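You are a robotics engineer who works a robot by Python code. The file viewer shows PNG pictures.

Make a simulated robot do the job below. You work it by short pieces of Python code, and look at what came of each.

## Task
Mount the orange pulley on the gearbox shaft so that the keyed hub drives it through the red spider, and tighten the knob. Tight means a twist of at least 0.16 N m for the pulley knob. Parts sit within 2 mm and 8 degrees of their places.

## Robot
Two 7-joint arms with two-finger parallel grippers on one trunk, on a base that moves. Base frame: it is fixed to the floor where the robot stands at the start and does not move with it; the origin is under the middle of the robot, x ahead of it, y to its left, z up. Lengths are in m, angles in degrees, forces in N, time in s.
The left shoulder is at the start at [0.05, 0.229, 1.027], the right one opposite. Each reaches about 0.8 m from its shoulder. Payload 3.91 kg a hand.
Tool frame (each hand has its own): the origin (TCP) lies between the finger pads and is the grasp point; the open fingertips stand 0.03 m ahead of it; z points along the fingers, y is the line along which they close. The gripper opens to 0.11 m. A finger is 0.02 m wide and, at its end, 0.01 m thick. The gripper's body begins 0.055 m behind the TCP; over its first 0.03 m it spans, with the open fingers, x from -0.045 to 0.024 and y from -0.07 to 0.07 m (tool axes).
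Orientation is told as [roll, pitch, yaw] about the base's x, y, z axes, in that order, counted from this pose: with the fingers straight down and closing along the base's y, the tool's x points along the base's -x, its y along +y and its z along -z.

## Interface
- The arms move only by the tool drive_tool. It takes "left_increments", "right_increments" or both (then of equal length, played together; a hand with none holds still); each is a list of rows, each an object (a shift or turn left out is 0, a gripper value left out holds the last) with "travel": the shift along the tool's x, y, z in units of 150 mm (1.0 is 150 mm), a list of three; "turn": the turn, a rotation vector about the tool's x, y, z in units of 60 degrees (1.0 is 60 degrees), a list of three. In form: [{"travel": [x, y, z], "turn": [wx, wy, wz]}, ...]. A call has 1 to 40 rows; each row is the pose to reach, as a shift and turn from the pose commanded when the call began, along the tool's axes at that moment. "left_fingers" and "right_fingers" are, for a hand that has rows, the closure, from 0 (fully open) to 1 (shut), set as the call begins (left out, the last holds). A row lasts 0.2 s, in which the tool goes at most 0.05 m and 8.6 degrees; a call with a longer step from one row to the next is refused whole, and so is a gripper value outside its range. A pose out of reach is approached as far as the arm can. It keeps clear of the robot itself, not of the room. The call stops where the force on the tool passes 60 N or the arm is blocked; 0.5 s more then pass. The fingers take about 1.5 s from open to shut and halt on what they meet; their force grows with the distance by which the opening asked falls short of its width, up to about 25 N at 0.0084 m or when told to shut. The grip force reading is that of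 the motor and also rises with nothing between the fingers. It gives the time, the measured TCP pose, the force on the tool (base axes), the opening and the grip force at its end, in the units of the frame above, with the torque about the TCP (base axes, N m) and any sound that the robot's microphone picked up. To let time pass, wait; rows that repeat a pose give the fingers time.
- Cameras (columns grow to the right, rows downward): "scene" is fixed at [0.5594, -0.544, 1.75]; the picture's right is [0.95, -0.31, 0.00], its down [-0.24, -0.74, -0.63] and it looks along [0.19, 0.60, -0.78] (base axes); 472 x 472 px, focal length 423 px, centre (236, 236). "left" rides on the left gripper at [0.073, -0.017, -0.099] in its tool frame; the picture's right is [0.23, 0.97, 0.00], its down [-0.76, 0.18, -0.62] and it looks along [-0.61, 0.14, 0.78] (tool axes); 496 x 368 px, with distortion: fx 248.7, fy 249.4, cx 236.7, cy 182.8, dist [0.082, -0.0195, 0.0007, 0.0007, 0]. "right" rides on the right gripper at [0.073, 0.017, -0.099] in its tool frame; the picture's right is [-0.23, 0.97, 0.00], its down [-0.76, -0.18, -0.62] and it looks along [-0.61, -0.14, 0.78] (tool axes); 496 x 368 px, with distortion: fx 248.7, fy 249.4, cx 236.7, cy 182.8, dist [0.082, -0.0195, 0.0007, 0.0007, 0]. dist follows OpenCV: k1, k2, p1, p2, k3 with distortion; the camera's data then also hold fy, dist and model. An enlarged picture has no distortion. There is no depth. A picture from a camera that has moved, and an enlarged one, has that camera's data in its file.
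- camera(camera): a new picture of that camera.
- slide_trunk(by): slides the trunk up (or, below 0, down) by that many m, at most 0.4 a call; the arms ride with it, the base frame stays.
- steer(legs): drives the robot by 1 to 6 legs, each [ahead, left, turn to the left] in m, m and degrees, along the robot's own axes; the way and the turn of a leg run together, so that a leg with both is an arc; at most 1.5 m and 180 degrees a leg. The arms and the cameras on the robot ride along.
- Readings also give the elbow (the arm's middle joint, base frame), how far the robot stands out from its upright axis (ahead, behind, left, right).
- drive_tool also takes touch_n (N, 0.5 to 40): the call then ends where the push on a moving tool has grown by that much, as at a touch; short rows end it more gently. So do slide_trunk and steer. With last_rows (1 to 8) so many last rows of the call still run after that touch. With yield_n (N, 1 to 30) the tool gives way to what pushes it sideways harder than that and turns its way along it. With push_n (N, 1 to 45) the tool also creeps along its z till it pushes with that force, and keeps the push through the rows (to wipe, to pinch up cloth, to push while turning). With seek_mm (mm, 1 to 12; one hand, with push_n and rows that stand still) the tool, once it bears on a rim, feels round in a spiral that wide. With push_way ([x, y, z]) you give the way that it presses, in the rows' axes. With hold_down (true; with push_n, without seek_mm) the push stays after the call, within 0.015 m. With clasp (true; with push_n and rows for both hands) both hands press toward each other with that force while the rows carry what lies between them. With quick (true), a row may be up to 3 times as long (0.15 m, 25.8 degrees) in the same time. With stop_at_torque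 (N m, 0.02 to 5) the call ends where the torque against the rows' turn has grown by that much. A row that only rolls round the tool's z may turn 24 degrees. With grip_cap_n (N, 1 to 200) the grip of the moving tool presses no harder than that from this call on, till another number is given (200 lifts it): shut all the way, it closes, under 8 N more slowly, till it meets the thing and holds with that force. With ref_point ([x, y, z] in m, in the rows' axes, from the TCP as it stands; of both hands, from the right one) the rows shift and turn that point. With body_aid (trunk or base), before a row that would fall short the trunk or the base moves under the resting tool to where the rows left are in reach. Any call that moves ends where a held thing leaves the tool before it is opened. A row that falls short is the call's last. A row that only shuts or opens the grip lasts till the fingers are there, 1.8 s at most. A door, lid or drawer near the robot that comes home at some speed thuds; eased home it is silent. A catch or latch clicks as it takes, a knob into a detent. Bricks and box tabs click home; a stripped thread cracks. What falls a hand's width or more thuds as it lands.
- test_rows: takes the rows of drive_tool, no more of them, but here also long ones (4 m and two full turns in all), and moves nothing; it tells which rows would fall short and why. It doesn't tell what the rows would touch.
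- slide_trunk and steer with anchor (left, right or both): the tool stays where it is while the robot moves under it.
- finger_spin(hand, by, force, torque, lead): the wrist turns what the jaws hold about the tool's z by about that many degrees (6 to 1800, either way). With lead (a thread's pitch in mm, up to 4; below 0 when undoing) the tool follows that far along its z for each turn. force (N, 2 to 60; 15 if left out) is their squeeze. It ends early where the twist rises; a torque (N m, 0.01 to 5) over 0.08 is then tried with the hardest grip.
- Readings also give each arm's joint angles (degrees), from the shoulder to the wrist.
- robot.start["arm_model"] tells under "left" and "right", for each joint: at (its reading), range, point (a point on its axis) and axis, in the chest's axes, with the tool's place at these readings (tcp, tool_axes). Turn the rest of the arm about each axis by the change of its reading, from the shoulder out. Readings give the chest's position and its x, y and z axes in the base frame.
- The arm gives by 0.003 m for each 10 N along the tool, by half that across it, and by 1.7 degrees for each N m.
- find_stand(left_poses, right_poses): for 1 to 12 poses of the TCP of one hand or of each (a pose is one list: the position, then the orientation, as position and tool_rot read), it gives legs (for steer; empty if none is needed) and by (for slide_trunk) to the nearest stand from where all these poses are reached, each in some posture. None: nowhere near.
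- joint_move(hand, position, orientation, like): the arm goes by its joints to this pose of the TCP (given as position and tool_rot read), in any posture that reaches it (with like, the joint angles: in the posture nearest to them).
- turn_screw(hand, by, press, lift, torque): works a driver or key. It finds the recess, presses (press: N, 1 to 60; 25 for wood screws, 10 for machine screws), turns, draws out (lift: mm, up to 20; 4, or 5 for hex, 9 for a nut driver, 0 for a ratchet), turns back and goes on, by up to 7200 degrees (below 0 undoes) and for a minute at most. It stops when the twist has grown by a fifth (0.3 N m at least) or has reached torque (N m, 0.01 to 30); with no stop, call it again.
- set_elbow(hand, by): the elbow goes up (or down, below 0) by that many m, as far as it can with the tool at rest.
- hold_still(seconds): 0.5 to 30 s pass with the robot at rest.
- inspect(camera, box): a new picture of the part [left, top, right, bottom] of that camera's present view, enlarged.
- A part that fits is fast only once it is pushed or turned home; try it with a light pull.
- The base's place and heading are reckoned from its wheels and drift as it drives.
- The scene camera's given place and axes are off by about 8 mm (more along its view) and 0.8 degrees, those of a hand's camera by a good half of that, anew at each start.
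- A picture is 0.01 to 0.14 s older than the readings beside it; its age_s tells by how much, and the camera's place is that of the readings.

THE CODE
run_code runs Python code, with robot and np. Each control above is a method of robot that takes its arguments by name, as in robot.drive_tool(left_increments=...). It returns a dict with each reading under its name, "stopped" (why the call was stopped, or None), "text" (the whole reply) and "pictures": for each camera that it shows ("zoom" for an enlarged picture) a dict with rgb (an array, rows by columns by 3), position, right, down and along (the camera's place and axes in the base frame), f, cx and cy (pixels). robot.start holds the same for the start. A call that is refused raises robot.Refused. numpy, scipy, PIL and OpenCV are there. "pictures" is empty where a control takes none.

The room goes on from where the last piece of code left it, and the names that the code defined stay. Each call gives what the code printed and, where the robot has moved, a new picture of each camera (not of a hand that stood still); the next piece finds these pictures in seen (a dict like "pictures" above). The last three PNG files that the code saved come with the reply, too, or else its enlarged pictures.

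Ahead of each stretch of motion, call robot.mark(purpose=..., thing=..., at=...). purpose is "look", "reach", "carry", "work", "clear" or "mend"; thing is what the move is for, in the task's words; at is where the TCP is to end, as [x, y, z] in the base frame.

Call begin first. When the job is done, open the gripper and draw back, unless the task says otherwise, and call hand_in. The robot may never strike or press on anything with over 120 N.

Request:
begin()

```text
The code runs in /workdir/runs/start0.
time_s: 0.0
left_position: [0.3819, 0.1654, 1.1433]
left_tool_rot: [0.0, -0.1, 0.0]
left_wrist_force: [0.4, -0.6, -0.5]
left_ft_torque: [-0.01, -0.03, 0.01]
left_finger_gap: 0.1101
left_gripper_force: 0.1
left_joint angles: [130.0, 36.7, -86.1, 91.1, -54.7, 115.2, -116.3]
left_elbow: [0.2474, 0.3978, 1.1957]
right_position: [0.3322, -0.1171, 1.122]
right_tool_rot: [0.2, 0.1, 0.0]
right_wrist_force: [0.1, -0.4, 0.3]
right_ft_torque: [-0.03, 0.01, 0.02]
right_finger_gap: 0.11
right_gripper_force: 0.2
right_joint angles: [121.2, 32.3, -72.1, 101.6, -53.8, 115.2, -97.9]
right_elbow: [0.2811, -0.3781, 1.1723]
trunk travel left (down, up): [-0.247, 0.256]
robot x, y, heading: [-0.0003, -0.0051, -0.0]
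stands out: [0.427, 0.295, 0.462, 0.445]
chest position: [-0.0006, -0.0011, 1.0263]
chest axes: [[1.0, 0.0, 0.0], [0.0, 1.0, 0.0], [0.0, 0.0, 1.0]]
at 0 s; pictures: scene, right, left
```

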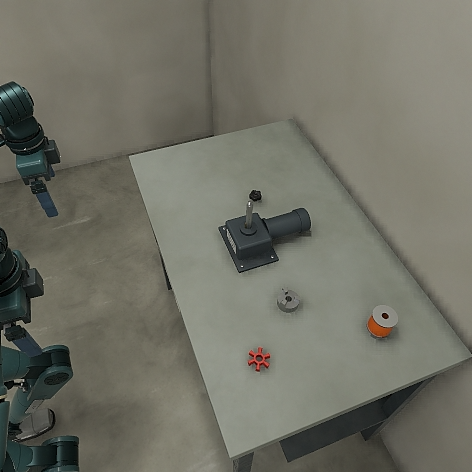

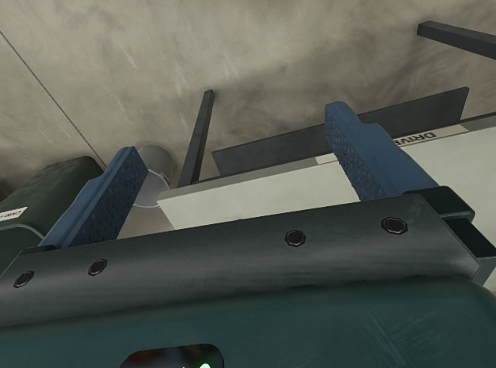

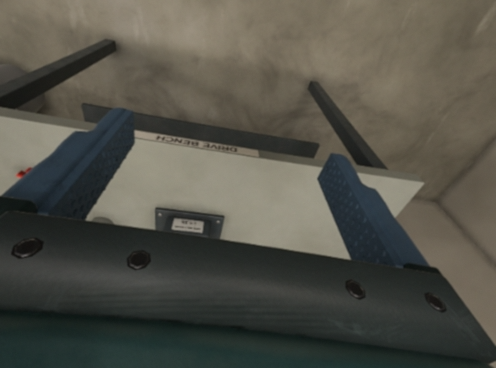

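```python
from PIL import Image
print(robot.start.keys())
for k,v in robot.start['pictures'].items():
    print(k,{a:b for a,b in v.items() if a!='rgb'})
print(robot.start['arm_model'])
Z={}
def zoom(cam,box,name):
    r=robot.inspect(camera=cam,box=box)
    p=r['pictures']['zoom']; Z[name]=p
    Image.fromarray(p['rgb']).save(name+'.png')
    return p
p=zoom('scene',[205,175,315,285],'z_gear'); print(p['rgb'].shape,{a:b for a,b in p.items() if a!='rgb'})
p=zoom('scene',[255,265,325,335],'z_hub')
p=zoom('scene',[345,285,415,355],'z_pul')
```

```text
dict_keys(['stopped', 'text', 'time_s', 'left_position', 'left_tool_rot', 'left_wrist_force', 'left_ft_torque', 'left_finger_gap', 'left_gripper_force', 'left_joint angles', 'left_elbow', 'right_position', 'right_tool_rot', 'right_wrist_force', 'right_ft_torque', 'right_finger_gap', 'right_gripper_force', 'right_joint angles', 'right_elbow', 'trunk travel left (down, up)', 'robot x, y, heading', 'stands out', 'chest position', 'chest axes', 'pictures', 'arm_model'])
scene {'position': array([ 0.5594, -0.544 ,  1.75  ]), 'right': array([ 0.9508, -0.3097,  0.    ]), 'down': array([-0.2414, -0.741 , -0.6267]), 'along': array([ 0.1941,  0.5958, -0.7793]), 'f': 423.4, 'cx': 236.0, 'cy': 236.0, 'age_s': 0.057}
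right {'position': array([ 0.2603, -0.1005,  1.2218]), 'right': array([2.279e-01, 9.737e-01, 1.000e-04]), 'down': array([ 0.7618, -0.1784,  0.6228]), 'along': array([ 0.6064, -0.1418, -0.7824]), 'f': 248.7, 'cx': 236.7, 'cy': 182.8, 'fy': 249.4, 'dist': array([ 0.082 , -0.0195,  0.0007,  0.0007,  0.    ]), 'model': 'radial', 'age_s': 0.027}
left {'position': array([0.3092, 0.149 , 1.2421]), 'right': array([-0.2284,  0.9736, -0.001 ]), 'down': array([0.7613, 0.1792, 0.6231]), 'along': array([ 0.6067,  0.1416, -0.7822]), 'f': 248.7, 'cx': 236.7, 'cy': 182.8, 'fy': 249.4, 'dist': array([ 0.082 , -0.0195,  0.0007,  0.0007,  0.    ]), 'model': 'radial', 'age_s': 0.03}
{'left': {'at': [129.98, 36.7, -86.07, 91.09, -54.74, 115.16, -116.32], 'range': [[-66.0, 170.0], [-23.0, 147.0], [-147.0, 147.0], [2.0, 144.0], [-164.0, 164.0], [-115.0, 115.0], [-172.0, 172.0]], 'point': [[0.05, 0.1646, 0.0], [0.05, 0.229, 0.0], [0.1071, 0.2846, 0.0479], [0.2487, 0.3983, 0.1684], [0.2997, 0.3321, 0.2197], [0.3815, 0.1666, 0.3066], [0.3816, 0.1666, 0.2516]], 'axis': [[0.0, -1.0, 0.0], [-0.6425, 0.0, 0.7663], [-0.6144, -0.5977, -0.5151], [0.6723, -0.0549, -0.7382], [-0.4011, 0.8111, -0.4257], [0.8961, 0.4438, 0.0012], [-0.0013, 0.0, 1.0]], 'slides': [False, False, False, False, False, False, False], 'tcp': [0.3817, 0.1666, 0.1166], 'tool_axes': [[-1.0, -0.0004, -0.0013], [-0.0004, 1.0, 0.0], [0.0013, 0.0, -1.0]]}, 'right': {'at': [121.16, 32.28, -72.1, 101.62, -53.77, 115.16, -97.88], 'range': [[-66.0, 170.0], [-23.0, 147.0], [-147.0, 147.0], [2.0, 144.0], [-164.0, 164.0], [-115.0, 115.0], [-172.0, 172.0]], 'point': [[0.05, -0.1646, 0.0], [0.05, -0.229, 0.0], [0.1173, -0.2787, 0.0407], [0.2798, -0.3785, 0.1461], [0.307, -0.2997, 0.1978], [0.3324, -0.117, 0.2849], [0.3324, -0.1169, 0.2299]], 'axis':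 [[0.0, -1.0, 0.0], [0.5174, 0.0, -0.8558], [0.7235, -0.5341, 0.4374], [-0.6328, -0.2599, 0.7294], [0.1244, 0.8956, 0.4271], [-0.9905, 0.1376, 0.0], [0.0003, 0.002, -1.0]], 'slides': [False, False, False, False, False, False, False], 'tcp': [0.3325, -0.1166, 0.0949], 'tool_axes': [[-1.0, 0.0006, -0.0003], [0.0006, 1.0, 0.002], [0.0003, 0.002, -1.0]]}}
(472, 472, 3) {'position': array([ 0.5594, -0.544 ,  1.75  ]), 'right': array([ 0.9508, -0.3097,  0.    ]), 'down': array([-0.2414, -0.741 , -0.6267]), 'along': array([ 0.1941,  0.5958, -0.7793]), 'f': 1816.7, 'cx': 133.0, 'cy': 261.7, 'age_s': 0.057}
at 0 s; pictures: z_gear.png, z_hub.png, z_pul.png
```

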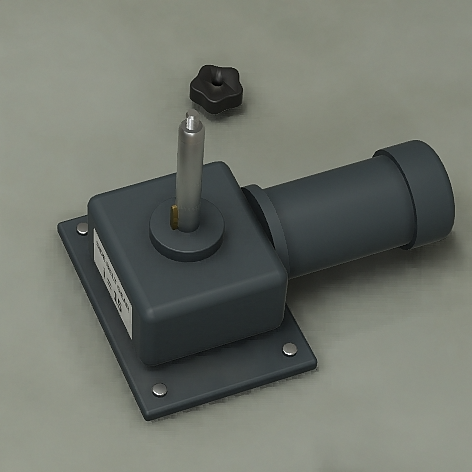

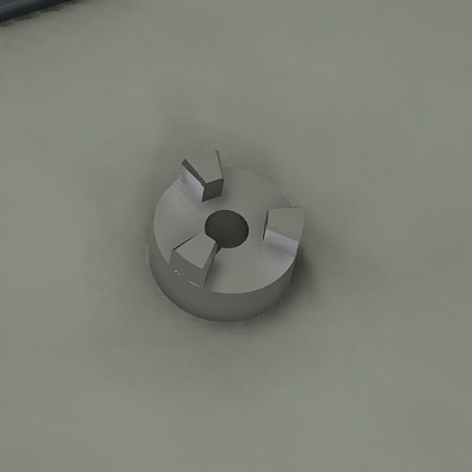

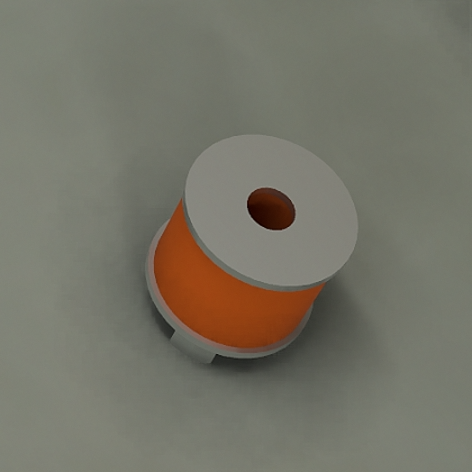

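```python
def zoom(cam,box,name,up=2):
    r=robot.inspect(camera=cam,box=box)
    p=r['pictures']['zoom']; Z[name]=p
    im=Image.fromarray(p['rgb']); 
    if up!=1: im=im.resize((im.width*up,im.height*up),Image.BICUBIC)
    im.save(name+'.png')
    return p
p=zoom('scene',[235,335,283,383],'z_spi')
p=zoom('scene',[222,186,278,242],'z_shaft')
p=zoom('scene',[265,277,311,323],'z_hub2')
```

```text
at 0 s; pictures: z_spi.png, z_shaft.png, z_hub2.png
```

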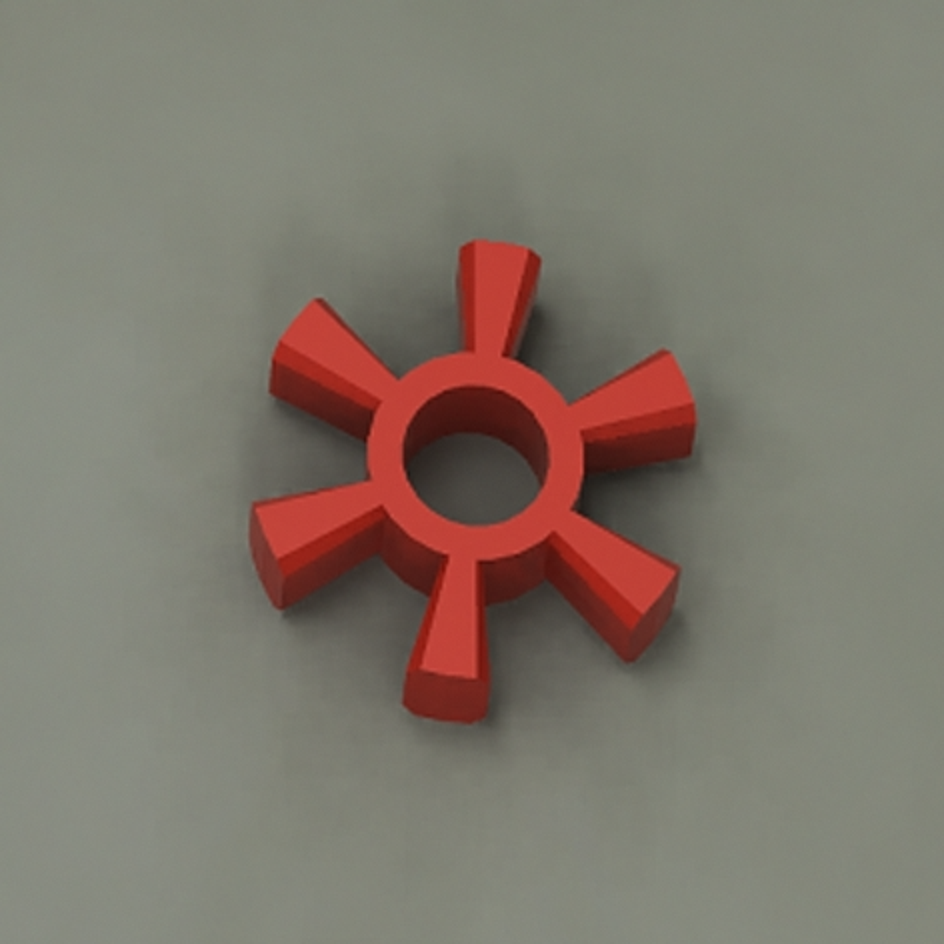

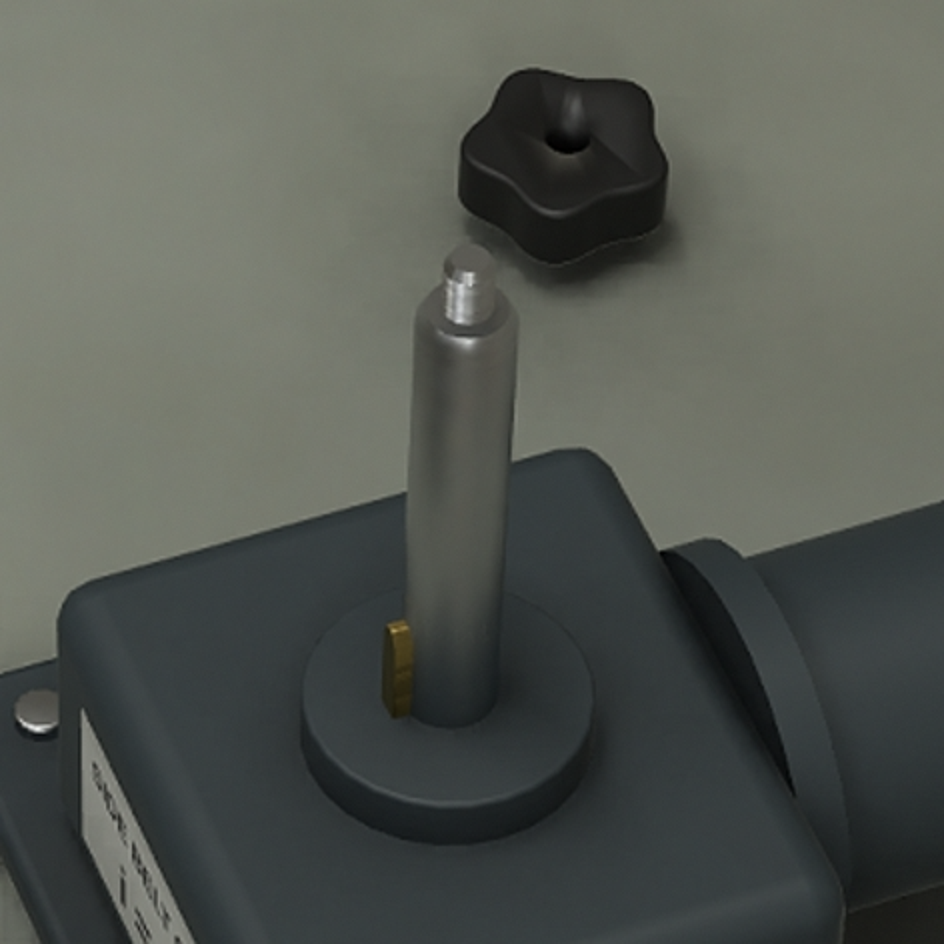

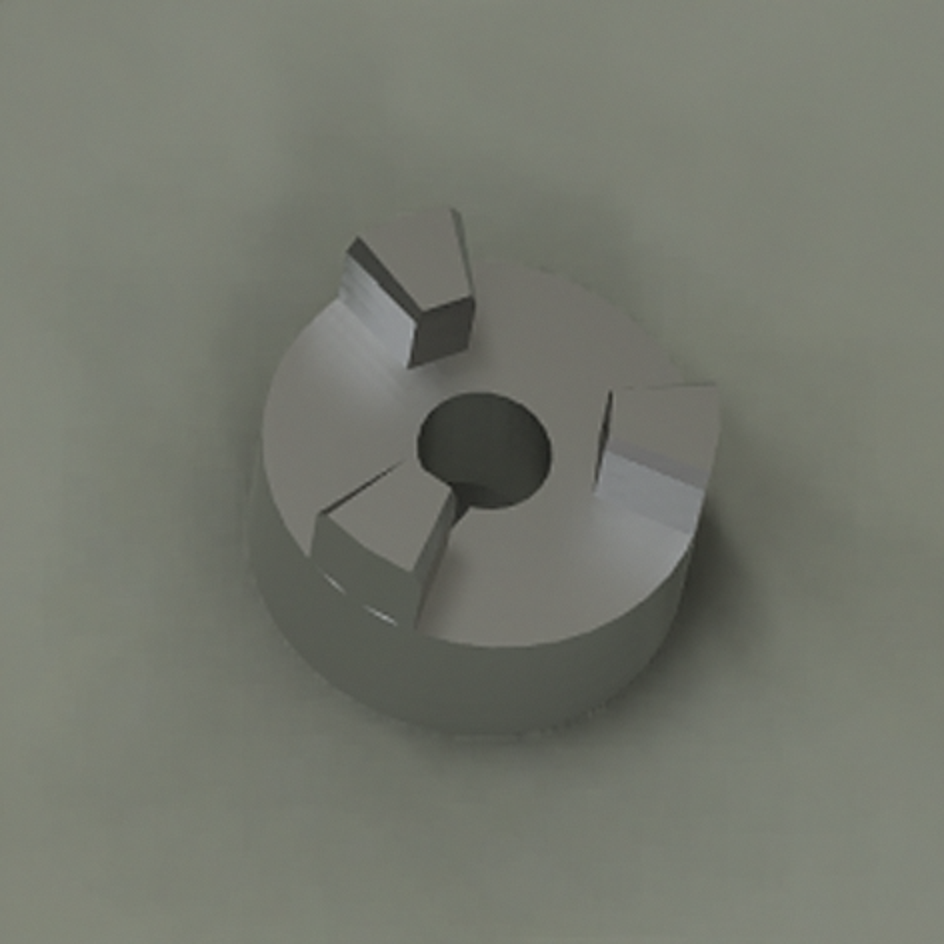

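```python
import cv2
from scipy.spatial.transform import Rotation as Rot
def ray(p,u,v):
    if 'dist' in p and p.get('dist') is not None:
        K=np.array([[p['f'],0,p['cx']],[0,p.get('fy',p['f']),p['cy']],[0,0,1]])
        x,y=cv2.undistortPoints(np.array([[[u,v]]],float),K,np.array(p['dist'],float))[0,0]
    else:
        x=(u-p['cx'])/p['f']; y=(v-p['cy'])/p.get('fy',p['f'])
    d=x*p['right']+y*p['down']+p['along']
    return np.array(p['position'],float),d/np.linalg.norm(d)
def onz(p,u,v,z):
    o,d=ray(p,u,v); return o+d*(z-o[2])/d[2]
def tri(*rs):
    A=np.zeros((3,3));b=np.zeros(3)
    for o,d in rs:
        M=np.eye(3)-np.outer(d,d);A+=M;b+=M@o
    x=np.linalg.solve(A,b)
    return x,[float(np.linalg.norm(np.cross(x-o,d))) for o,d in rs]
def proj(p,X):
    X=np.atleast_2d(X)-p['position']
    c=np.stack([X@p['right'],X@p['down'],X@p['along']],1)
    x=c[:,0]/c[:,2];y=c[:,1]/c[:,2]
    if 'dist' in p and p.get('dist') is not None:
        k1,k2,p1,p2,k3=p['dist'];r2=x*x+y*y;s=1+k1*r2+k2*r2*r2+k3*r2**3
        x,y=x*s+2*p1*x*y+p2*(r2+2*x*x),y*s+p1*(r2+2*y*y)+2*p2*x*y
    return np.stack([p['cx']+p['f']*x,p['cy']+p.get('fy',p['f'])*y],1)
P0=robot.start['pictures']
print(tri(ray(P0['scene'],129,156),ray(P0['left'],423,183)))
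print(tri(ray(P0['scene'],231,457),ray(P0['right'],158,200)))
p=zoom('left',[140,180,240,254],'zl_gear');print({a:b for a,b in p.items() if a!='rgb'},p['rgb'].shape)
p=zoom('left',[370,145,470,219],'zl_corner')
p=zoom('right',[120,160,220,234],'zr_corner')
```

```text
(array([0.55855483, 0.62466518, 0.80105455]), [0.00015244837783951262, 0.00015244837783954244])
(array([ 0.60468729, -0.36377813,  0.79336748]), [0.005267090124462113, 0.005267090124462043])
{'position': array([0.3092, 0.149 , 1.2421]), 'right': array([-0.2284,  0.9736, -0.001 ]), 'down': array([0.7613, 0.1792, 0.6231]), 'along': array([ 0.6067,  0.1416, -0.7822]), 'f': 1245.9, 'cx': 479.3, 'cy': 14.7, 'age_s': 0.03} (369, 496, 3)
at 0 s; pictures: zl_gear.png, zl_corner.png, zr_corner.png
```

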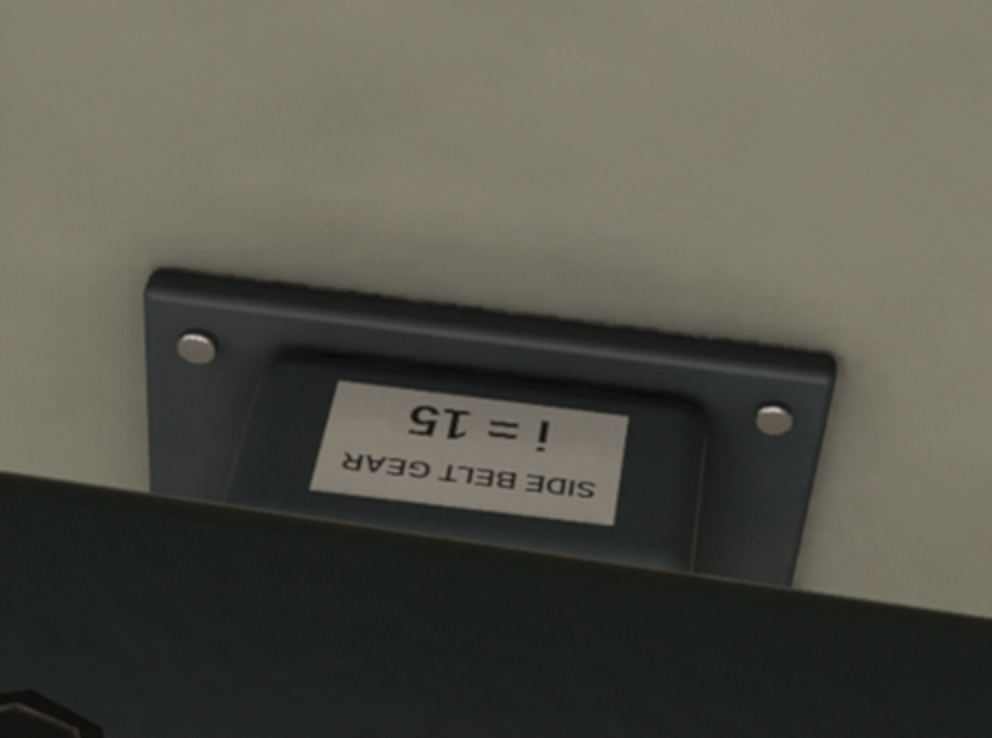

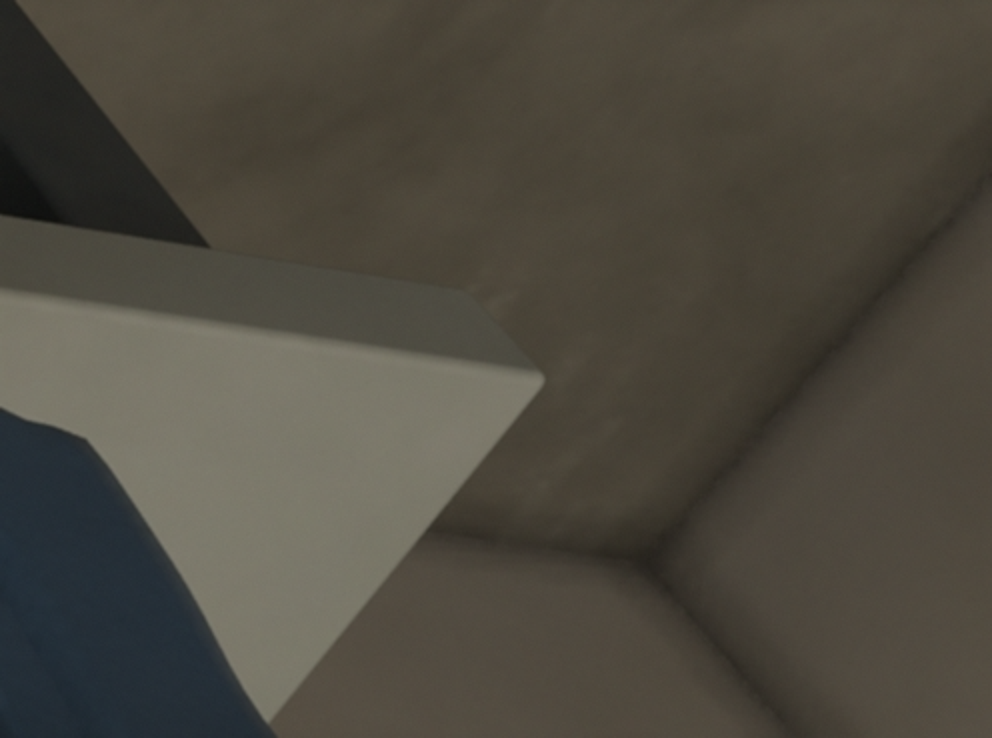

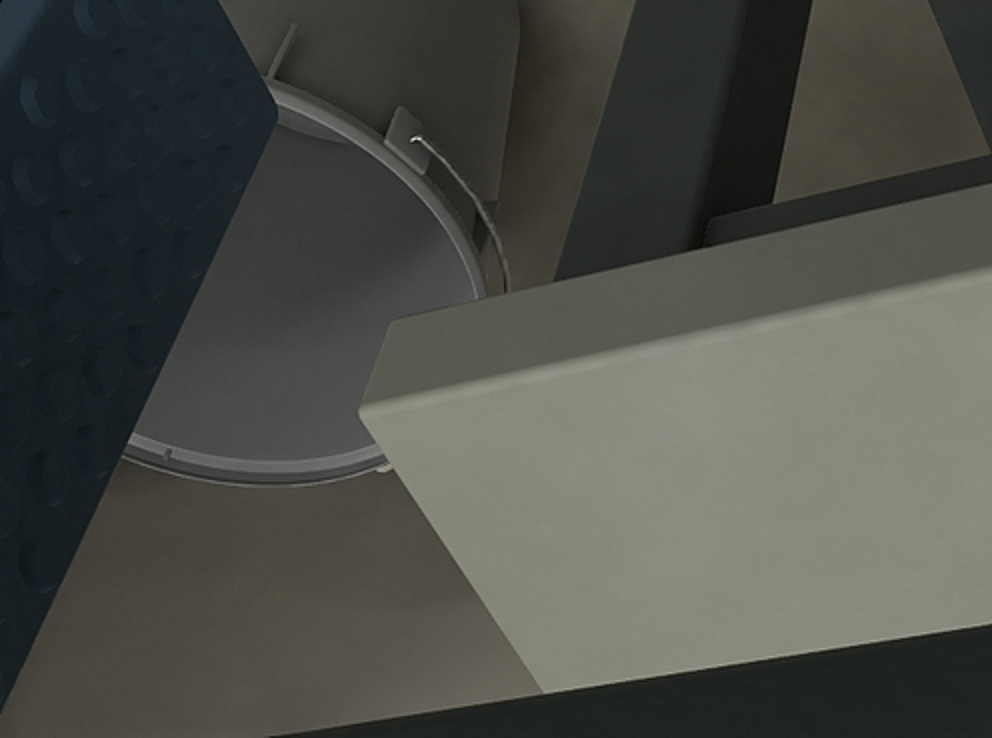

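```python
np.set_printoptions(precision=4,suppress=True)
def r2(n,u,v,up=2): return ray(Z[n],(u+.5)/up-.5,(v+.5)/up-.5)
def o2(n,u,v,z,up=2): return onz(Z[n],(u+.5)/up-.5,(v+.5)/up-.5,z)
print('bolt near-right',tri(r2('zl_gear',196,349),ray(Z['z_gear'],159.5,389)))
print('bolt near-left',tri(r2('zl_gear',773,420),r2('z_shaft',37,708)))
zt=0.80
print('spider',o2('z_spi',476,455,zt+.012),[o2('z_spi',*q,zt+.012) for q in [(502,243),(680,376),(660,594),(448,677),(262,533),(297,320)]])
print('hub',o2('z_hub2',484,450,zt+.025),[o2('z_hub2',*q,zt+.025) for q in [(263,430),(705,480),(417,445),(552,455)]])
print('pul',onz(Z['z_pul'],271,209,zt+.06),[onz(Z['z_pul'],*q,zt+.06) for q in [(185,190),(358,230),(247,204),(296,213)]])
print('knob',o2('z_shaft',567,135,zt+.02),[o2('z_shaft',*q,zt+.02) for q in [(460,160),(668,165)]])
for z in [.87,.88,.89,.9]: print(z,o2('z_shaft',450,692,z),o2('z_shaft',302,700,z),o2('z_shaft',595,695,z))
for z in [.97,.98,.99,1.0,1.01]: print(z,o2('z_shaft',469,262,z))
print([onz(Z['z_gear'],*q,zt+.008) for q in [(56,225),(145,415),(317,362)]])
```

```text
bolt near-right (array([0.7764, 0.0678, 0.8175]), [0.0008309550198662198, 0.0008309550198660945])
bolt near-left (array([0.7691, 0.2085, 0.8175]), [0.0008502300937274089, 0.0008502300937273948])
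spider [ 0.7319 -0.1873  0.812 ] [array([ 0.7439, -0.1634,  0.812 ]), array([ 0.7581, -0.1856,  0.812 ]), array([ 0.7464, -0.2097,  0.812 ]), array([ 0.7197, -0.2113,  0.812 ]), array([ 0.7049, -0.1884,  0.812 ]), array([ 0.7174, -0.165 ,  0.812 ])]
hub [ 0.8523 -0.0698  0.825 ] [array([ 0.8277, -0.0588,  0.825 ]), array([ 0.8763, -0.082 ,  0.825 ]), array([ 0.8448, -0.0666,  0.825 ]), array([ 0.8599, -0.073 ,  0.825 ])]
pul [ 1.0388 -0.2003  0.86  ] [array([ 1.0141, -0.1845,  0.86  ]), array([ 1.0632, -0.2168,  0.86  ]), array([ 1.0319, -0.196 ,  0.86  ]), array([ 1.0462, -0.2044,  0.86  ])]
knob [0.8993 0.3055 0.82  ] [array([0.8787, 0.3055, 0.82  ]), array([0.9141, 0.2927, 0.82  ])]
0.87 [0.8209 0.1479 0.87  ] [0.7978 0.1536 0.87  ] [0.8429 0.14   0.87  ]
0.88 [0.818 0.14  0.88 ] [0.795  0.1457 0.88  ] [0.8397 0.1323 0.88  ]
0.89 [0.815  0.1321 0.89  ] [0.7923 0.1378 0.89  ] [0.8365 0.1245 0.89  ]
0.9 [0.812  0.1243 0.9   ] [0.7896 0.1299 0.9   ] [0.8332 0.1167 0.9   ]
0.97 [0.8215 0.148  0.97  ]
0.98 [0.8182 0.1391 0.98  ]
0.99 [0.8148 0.1302 0.99  ]
1.0 [0.8114 0.1214 1.    ]
1.01 [0.8081 0.1125 1.01  ]
[array([0.7544, 0.2226, 0.808 ]), array([0.7632, 0.0573, 0.808 ]), array([0.8801, 0.0619, 0.808 ])]
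at 0 s; pictures: none, as the robot has not moved
```

```python
p=zoom('scene',[0,272,200,472],'z_base')
p=zoom('scene',[200,272,472,472],'z_end')
print('shelf L',tri(ray(P0['left'],319,143),ray(P0['right'],469,87)))
print('shelf R',tri(ray(P0['left'],82,103),ray(P0['right'],212,151)))
print('leg R foot',tri(ray(P0['left'],113,44),ray(P0['right'],209,91)))
print(onz(P0['left'],313,82,0),onz(P0['left'],113,44,0),onz(P0['right'],209,91,0))
R0=np.diag([-1.,1,-1])
def rpy2R(rpy): return Rot.from_euler('xyz',rpy,degrees=True).as_matrix()@R0
def R2rpy(R): return Rot.from_matrix(R@R0.T).as_euler('xyz',degrees=True)
def Rz(a): return Rot.from_euler('z',a,degrees=True).as_matrix()
def Ry(a): return Rot.from_euler('y',a,degrees=True).as_matrix()
def tiltR(head,tilt):  # fingers lean toward heading, camera on top
    return Rz(head)@Ry(-tilt)@Rz(180)@R0
print(tiltR(0,40),R2rpy(tiltR(0,40)))
def pose(p,R): return [float(x) for x in p]+[float(x) for x in R2rpy(R)]
rp=[pose([0.84,-0.07,0.835],tiltR(10,40)),pose([0.72,-0.187,0.835],tiltR(0,40)),pose([1.03,-0.2,0.85],tiltR(0,40)),pose([0.81,0.135,1.03],tiltR(30,40)),pose([0.81,0.135,0.91],tiltR(30,40))]
lp=[[0.899,0.305,0.835,0,0,0],[0.818,0.139,1.03,0,0,0]]
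print(robot.find_stand(right_poses=rp)['text'])
print(robot.find_stand(left_poses=lp)['text'])
print(robot.find_stand(right_poses=rp,left_poses=lp)['text'])
```

```text
shelf L (array([0.7428, 0.6065, 0.3091]), [0.002205201697042008, 0.002205201697042168])
shelf R (array([ 0.7944, -0.3351,  0.2934]), [0.008398073966027729, 0.008398073966027347])
leg R foot (array([ 0.6498, -0.3319, -0.0357]), [0.010613961530622015, 0.010613961530621966])
[0.5937 0.5874 0.    ] [ 0.6509 -0.321   0.    ] [ 0.6281 -0.3235  0.    ]
[[ 0.766  -0.      0.6428]
 [-0.     -1.      0.    ]
 [ 0.6428 -0.     -0.766 ]] [  0.  40. 180.]
legs: [[0.375, 0.0, 0.0]]
by: 0.1
legs: [[0.375, 0.0, 0.0]]
by: 0.0
legs: [[0.375, 0.075, 0.0]]
by: 0.1
at 0 s; pictures: scene, z_base.png, z_end.png
```

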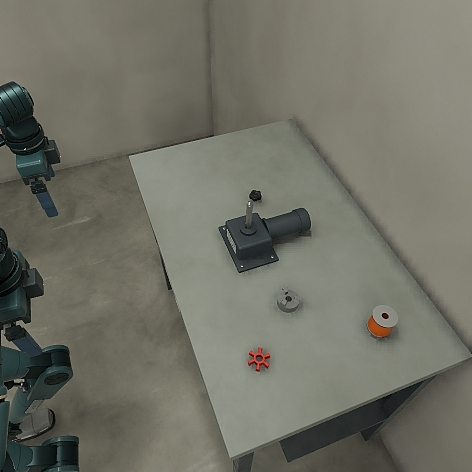

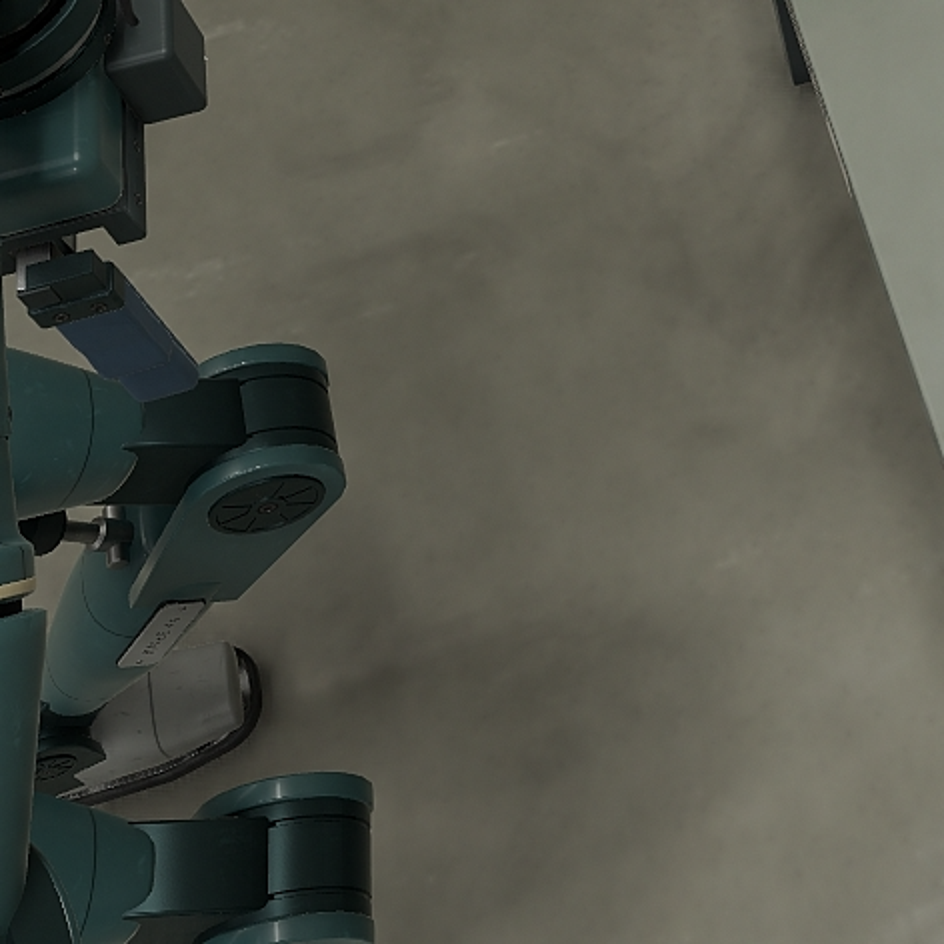

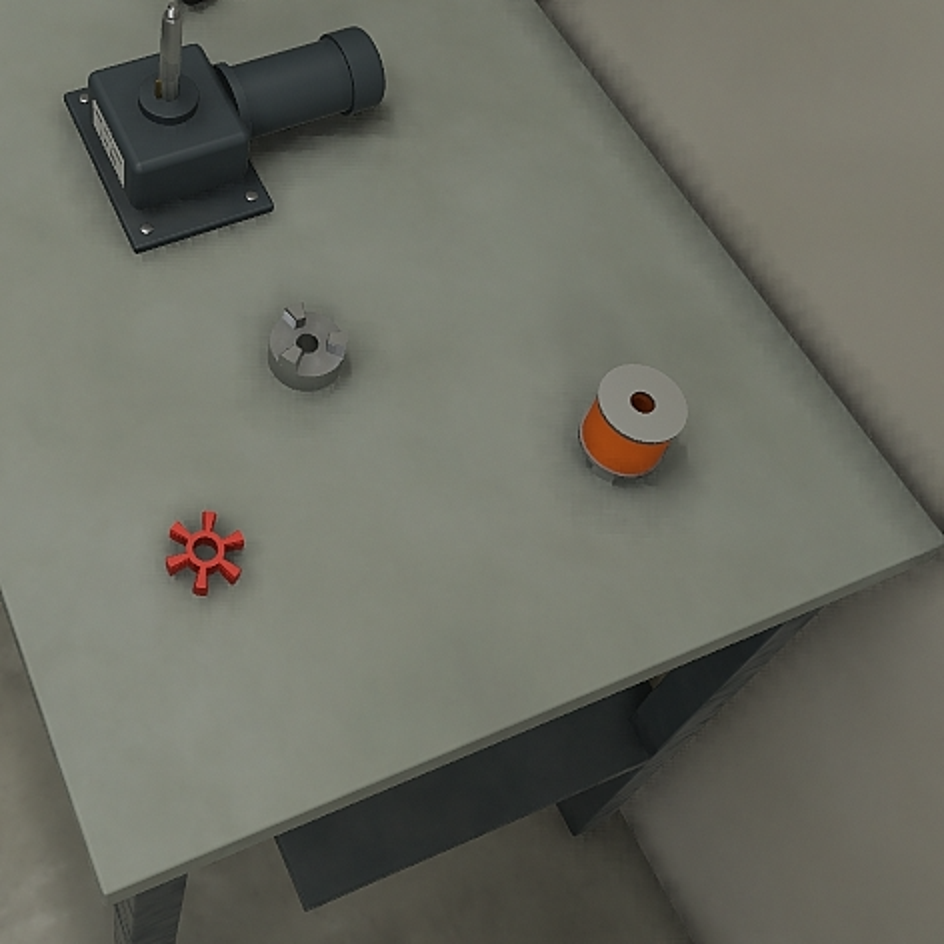

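```python
from scipy.optimize import least_squares
AM=robot.start['arm_model']
def fk(h,q):
    m=AM[h];R=np.eye(3);t=np.zeros(3);pts=[]
    for a,p,ax,qq in zip(m['at'],m['point'],m['axis'],q):
        ax=np.array(ax)/np.linalg.norm(ax);p=np.array(p)
        pts.append(R@p+t)
        Ri=Rot.from_rotvec(ax*np.radians(qq-a)).as_matrix()
        t=R@(p-Ri@p)+t;R=R@Ri
    return R@np.array(m['tcp'])+t,R@np.array(m['tool_axes']).T,pts
def ik(h,p,R,chest,q0=None):
    rg=np.array(AM[h]['range']);mid=rg.mean(1);half=(rg[:,1]-rg[:,0])/2
    best=None
    for q7 in ([-100,0,100] if q0 is None else [None]):
        q=np.array([90,35,-70,70,-54,70,q7],float) if q0 is None else np.clip(q0,rg[:,0]+.5,rg[:,1]-.5)
        def f(q):
            pp,RR,_=fk(h,q)
            return np.r_[(pp+chest-p)*1000,np.degrees(Rot.from_matrix(RR@R.T).as_rotvec())*3,0.5*((q-mid)/half)**3]
        s=least_squares(f,q,bounds=(rg[:,0],rg[:,1]),max_nfev=60)
        if best is None or s.cost<best.cost: best=s
    return best.x.round(0),round(float(np.linalg.norm(best.fun[:6])),1),(fk(h,best.x)[2][3]+chest).round(2)
def ony(p,u,v,y):
    o,d=ray(p,u,v); return o+d*(y-o[1])/d[1]
print('knee',ony(P0['scene'],73,374,0.08),ony(P0['scene'],79,442,-0.08),'pelvis',ony(P0['scene'],10,403,0),ony(P0['scene'],10,403,-0.1),ony(P0['scene'],2,360,0))
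for ch in [(0.38,0.05,1.026),(0.38,0.05,1.126),(0.40,0.03,1.08)]:
    ch=np.array(ch);print(ch)
    for n,h,p,R in [('hub35','right',[.845,-.075,.835],tiltR(35,40)),('hub65','right',[.85,-.08,.835],tiltR(65,40)),('hub95','right',[.85,-.08,.835],tiltR(95,40)),
       ('sh-5','right',[.81,.139,1.03],tiltR(-5,40)),('sh25','right',[.81,.135,1.03],tiltR(25,40)),('sh25lo','right',[.81,.135,.91],tiltR(25,40)),('sh55','right',[.81,.13,1.03],tiltR(55,40)),
       ('spi','right',[.725,-.19,.835],tiltR(33,40)),('pul','right',[1.03,-.2,.85],tiltR(10,40)),
       ('knob','left',[.899,.305,.84],R0),('kn_sh','left',[.818,.139,1.03],R0)]:
        print(n,*ik(h,np.array(p),R,ch))
```

```text
knee [0.2291 0.08   0.4538] [ 0.1937 -0.08    0.3131] pelvis [0.0853 0.     0.559 ] [ 0.1724 -0.1     0.7779] [0.1617 0.     0.7976]
[0.38  0.05  1.026]
hub35 [  72.   54.  -79.  124. -125.   61.   40.] 0.0 [ 0.62 -0.42  0.97]
hub65 [ 69.  56. -73. 113. -93.  55. -12.] 0.0 [ 0.61 -0.42  0.96]
hub95 [ 75.  50. -78.  97. -67.  66. -55.] 0.0 [ 0.64 -0.4   0.98]
sh-5 [129.  -2. -98.  94. -91.  85. 100.] 0.0 [ 0.67 -0.15  1.22]
sh25 [121.  11. -92. 105. -98.  73.  75.] 0.0 [ 0.7  -0.22  1.18]
sh25lo [ 107.    9.  -99.  111. -118.   71.   85.] 0.0 [ 0.73 -0.21  1.11]
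sh55 [110.  20. -84. 105. -91.  64.  37.] 0.0 [ 0.71 -0.27  1.13]
spi [  93.   92. -105.  144. -114.   46.   26.] 10.2 [ 0.44 -0.49  1.02]
pul [  84.   46.  -86.   83. -116.   54.   34.] 0.0 [ 0.66 -0.39  1.  ]
knob [  97.   45.  -99.   87.  -85.   86. -139.] 0.0 [0.66 0.49 1.05]
kn_sh [ 125.   26. -101.   91.  -59.   94. -117.] 0.0 [0.67 0.4  1.19]
[0.38  0.05  1.126]
hub35 [  52.   51.  -74.  118. -140.   54.   37.] 0.0 [ 0.6  -0.41  1.  ]
hub65 [  55.   53.  -72.  107. -102.   47.  -18.] 0.0 [ 0.6  -0.41  1.01]
hub95 [ 61.  47. -75.  91. -74.  61. -63.] 0.0 [ 0.63 -0.39  1.02]
sh-5 [ 117.   -4. -103.  100. -104.   84.  111.] 0.0 [ 0.71 -0.14  1.26]
sh25 [ 110.   10.  -98.  111. -114.   71.   84.] 0.0 [ 0.72 -0.21  1.23]
sh25lo [  91.    8. -104.  110. -135.   71.   89.] 0.0 [ 0.74 -0.21  1.13]
sh55 [  98.   21.  -89.  111. -107.   59.   43.] 0.0 [ 0.72 -0.27  1.17]
spi [ -15.   75.  -16.  139. -141.   44.   26.] 0.0 [ 0.43 -0.48  1.04]
pul [  73.   43.  -86.   78. -124.   45.   37.] 0.0 [ 0.66 -0.38  1.06]
knob [  83.   44.  -97.   84.  -94.   78. -139.] 0.0 [0.66 0.48 1.1 ]
kn_sh [ 113.   29. -102.  100.  -70.   87. -111.] 0.0 [0.69 0.41 1.23]
[0.4  0.03 1.08]
hub35 [  60.   50.  -77.  125. -138.   61.   44.] 0.0 [ 0.64 -0.43  0.98]
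hub65 [  60.   54.  -73.  115. -104.   51.   -8.] 0.0 [ 0.63 -0.44  0.99]
hub95 [ 66.  49. -76. 100. -75.  62. -54.] 0.0 [ 0.65 -0.42  0.99]
sh-5 [ 124.   -7. -100.   97.  -96.   85.  109.] 0.0 [ 0.7  -0.14  1.25]
sh25 [ 117.    6.  -95.  109. -105.   72.   84.] 0.0 [ 0.73 -0.21  1.22]
sh25lo [ 100.    4. -103.  111. -126.   73.   92.] 0.0 [ 0.76 -0.2   1.13]
sh55 [ 106.   17.  -88.  110. -101.   61.   46.] 0.0 [ 0.74 -0.27  1.16]
spi [  79.   87. -108.  144. -137.   39.   40.] 15.1 [ 0.48 -0.51  1.07]
pul [  77.   46.  -87.   88. -125.   52.   43.] 0.0 [ 0.68 -0.41  1.03]
knob [  89.   50.  -98.   92.  -91.   82. -139.] 0.0 [0.66 0.49 1.07]
kn_sh [ 120.   33. -101.  103.  -65.   90. -112.] 0.0 [0.69 0.41 1.21]
at 0 s; pictures: none, as the robot has not moved
```

```python
robot.mark(purpose="reach",thing="keyed hub",at=[0.652,-0.067,1.122])
r=robot.steer(legs=[[0.32,0.05,0]]);print(r['text'])
last=r
```

```text
time_s: 2.4
left_position: [0.6993, 0.2155, 1.1437]
left_tool_rot: [0.0, -0.2, 0.2]
left_wrist_force: [0.6, -0.4, -0.6]
left_ft_torque: [0.02, -0.02, 0.03]
left_finger_gap: 0.1101
left_gripper_force: 0.1
left_joint angles: [130.0, 36.7, -86.1, 91.1, -54.7, 115.2, -116.3]
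left_elbow: [0.5643, 0.4476, 1.194]
right_position: [0.6514, -0.0672, 1.1204]
right_tool_rot: [0.1, -0.1, 0.2]
right_wrist_force: [0.5, 0.1, 0.5]
right_ft_torque: [0.0, -0.01, 0.01]
right_finger_gap: 0.11
right_gripper_force: 0.0
right_joint angles: [121.2, 32.3, -72.1, 101.6, -53.8, 115.2, -97.9]
right_elbow: [0.5988, -0.3281, 1.1731]
trunk travel left (down, up): [-0.247, 0.256]
robot x, y, heading: [0.3196, 0.0475, 0.2]
stands out: [0.427, 0.295, 0.462, 0.445]
chest position: [0.3184, 0.0483, 1.0267]
chest axes: [[1.0, 0.004, -0.0003], [-0.004, 1.0, 0.0], [0.0003, 0.0, 1.0]]
at 2 s; pictures: scene, right, left
```

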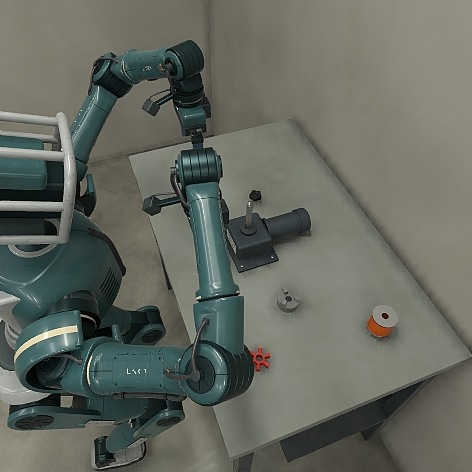

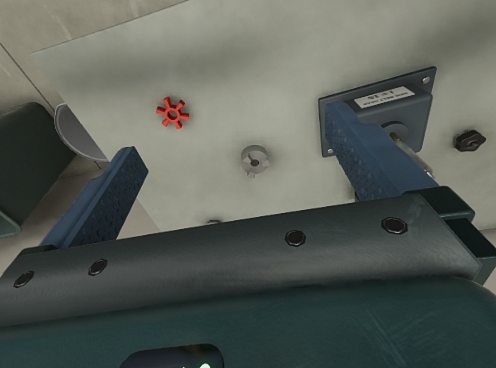

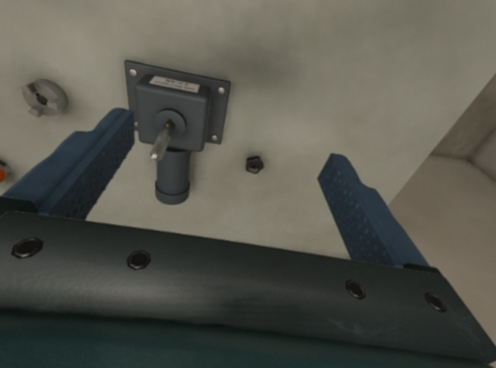

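```python
P1=dict(seen)
p=zoom('left',[122,102,208,166],'l1_shaft')
p=zoom('right',[366,116,452,180],'r1_shaft')
p=zoom('right',[225,137,285,182],'r1_hub')
```

```text
at 2 s; pictures: l1_shaft.png, r1_shaft.png, r1_hub.png
```

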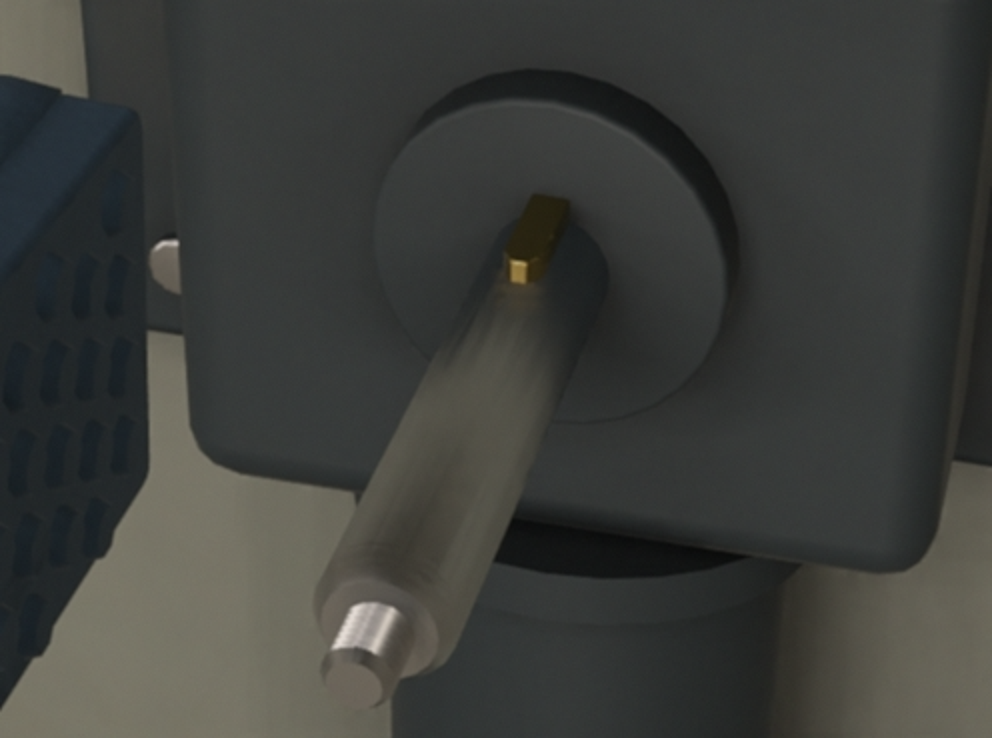

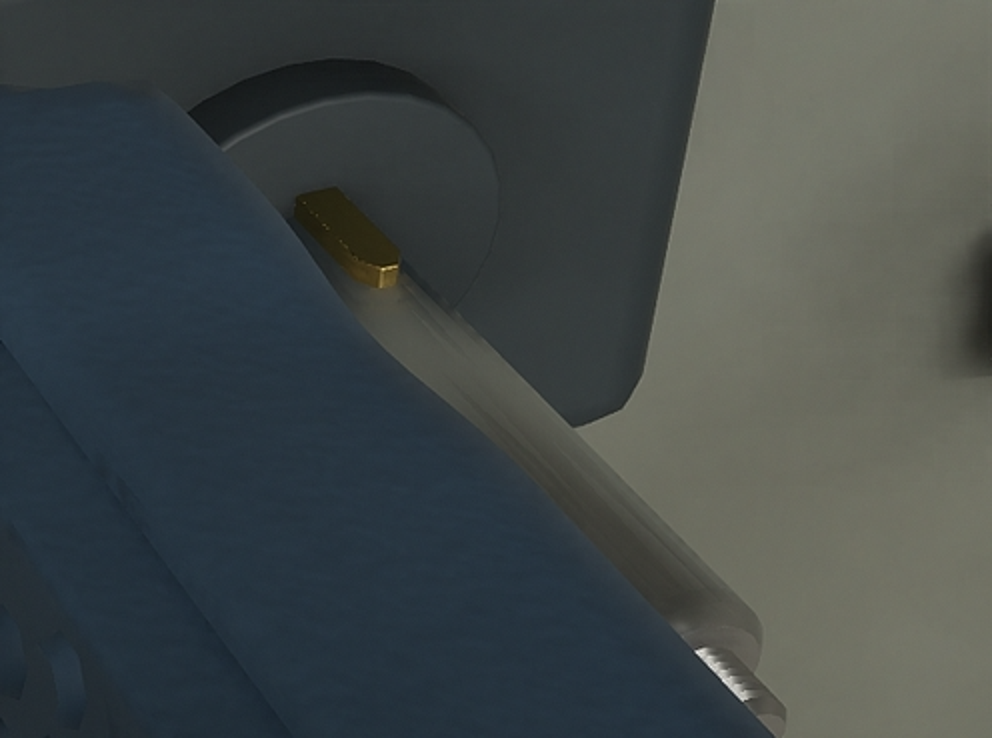

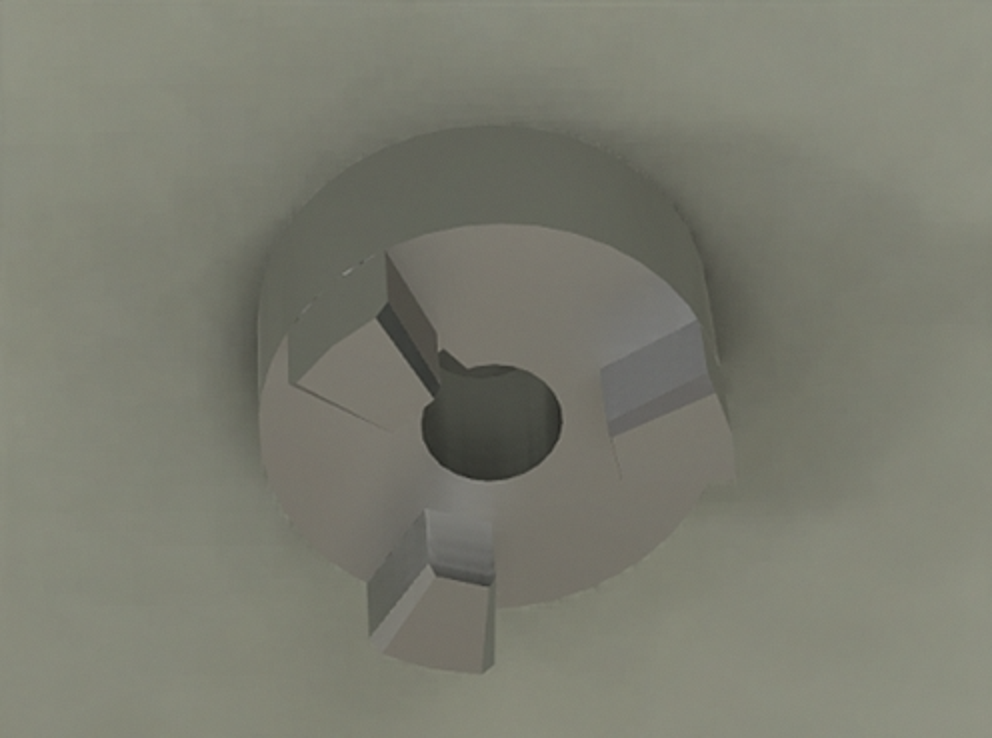

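```python
p=zoom('left',[230,146,278,182],'l1_knob')
p=zoom('right',[440,120,496,162],'r1_knob')
p=zoom('right',[143,91,203,136],'r1_spi')
```

```text
at 2 s; pictures: l1_knob.png, r1_knob.png, r1_spi.png
```

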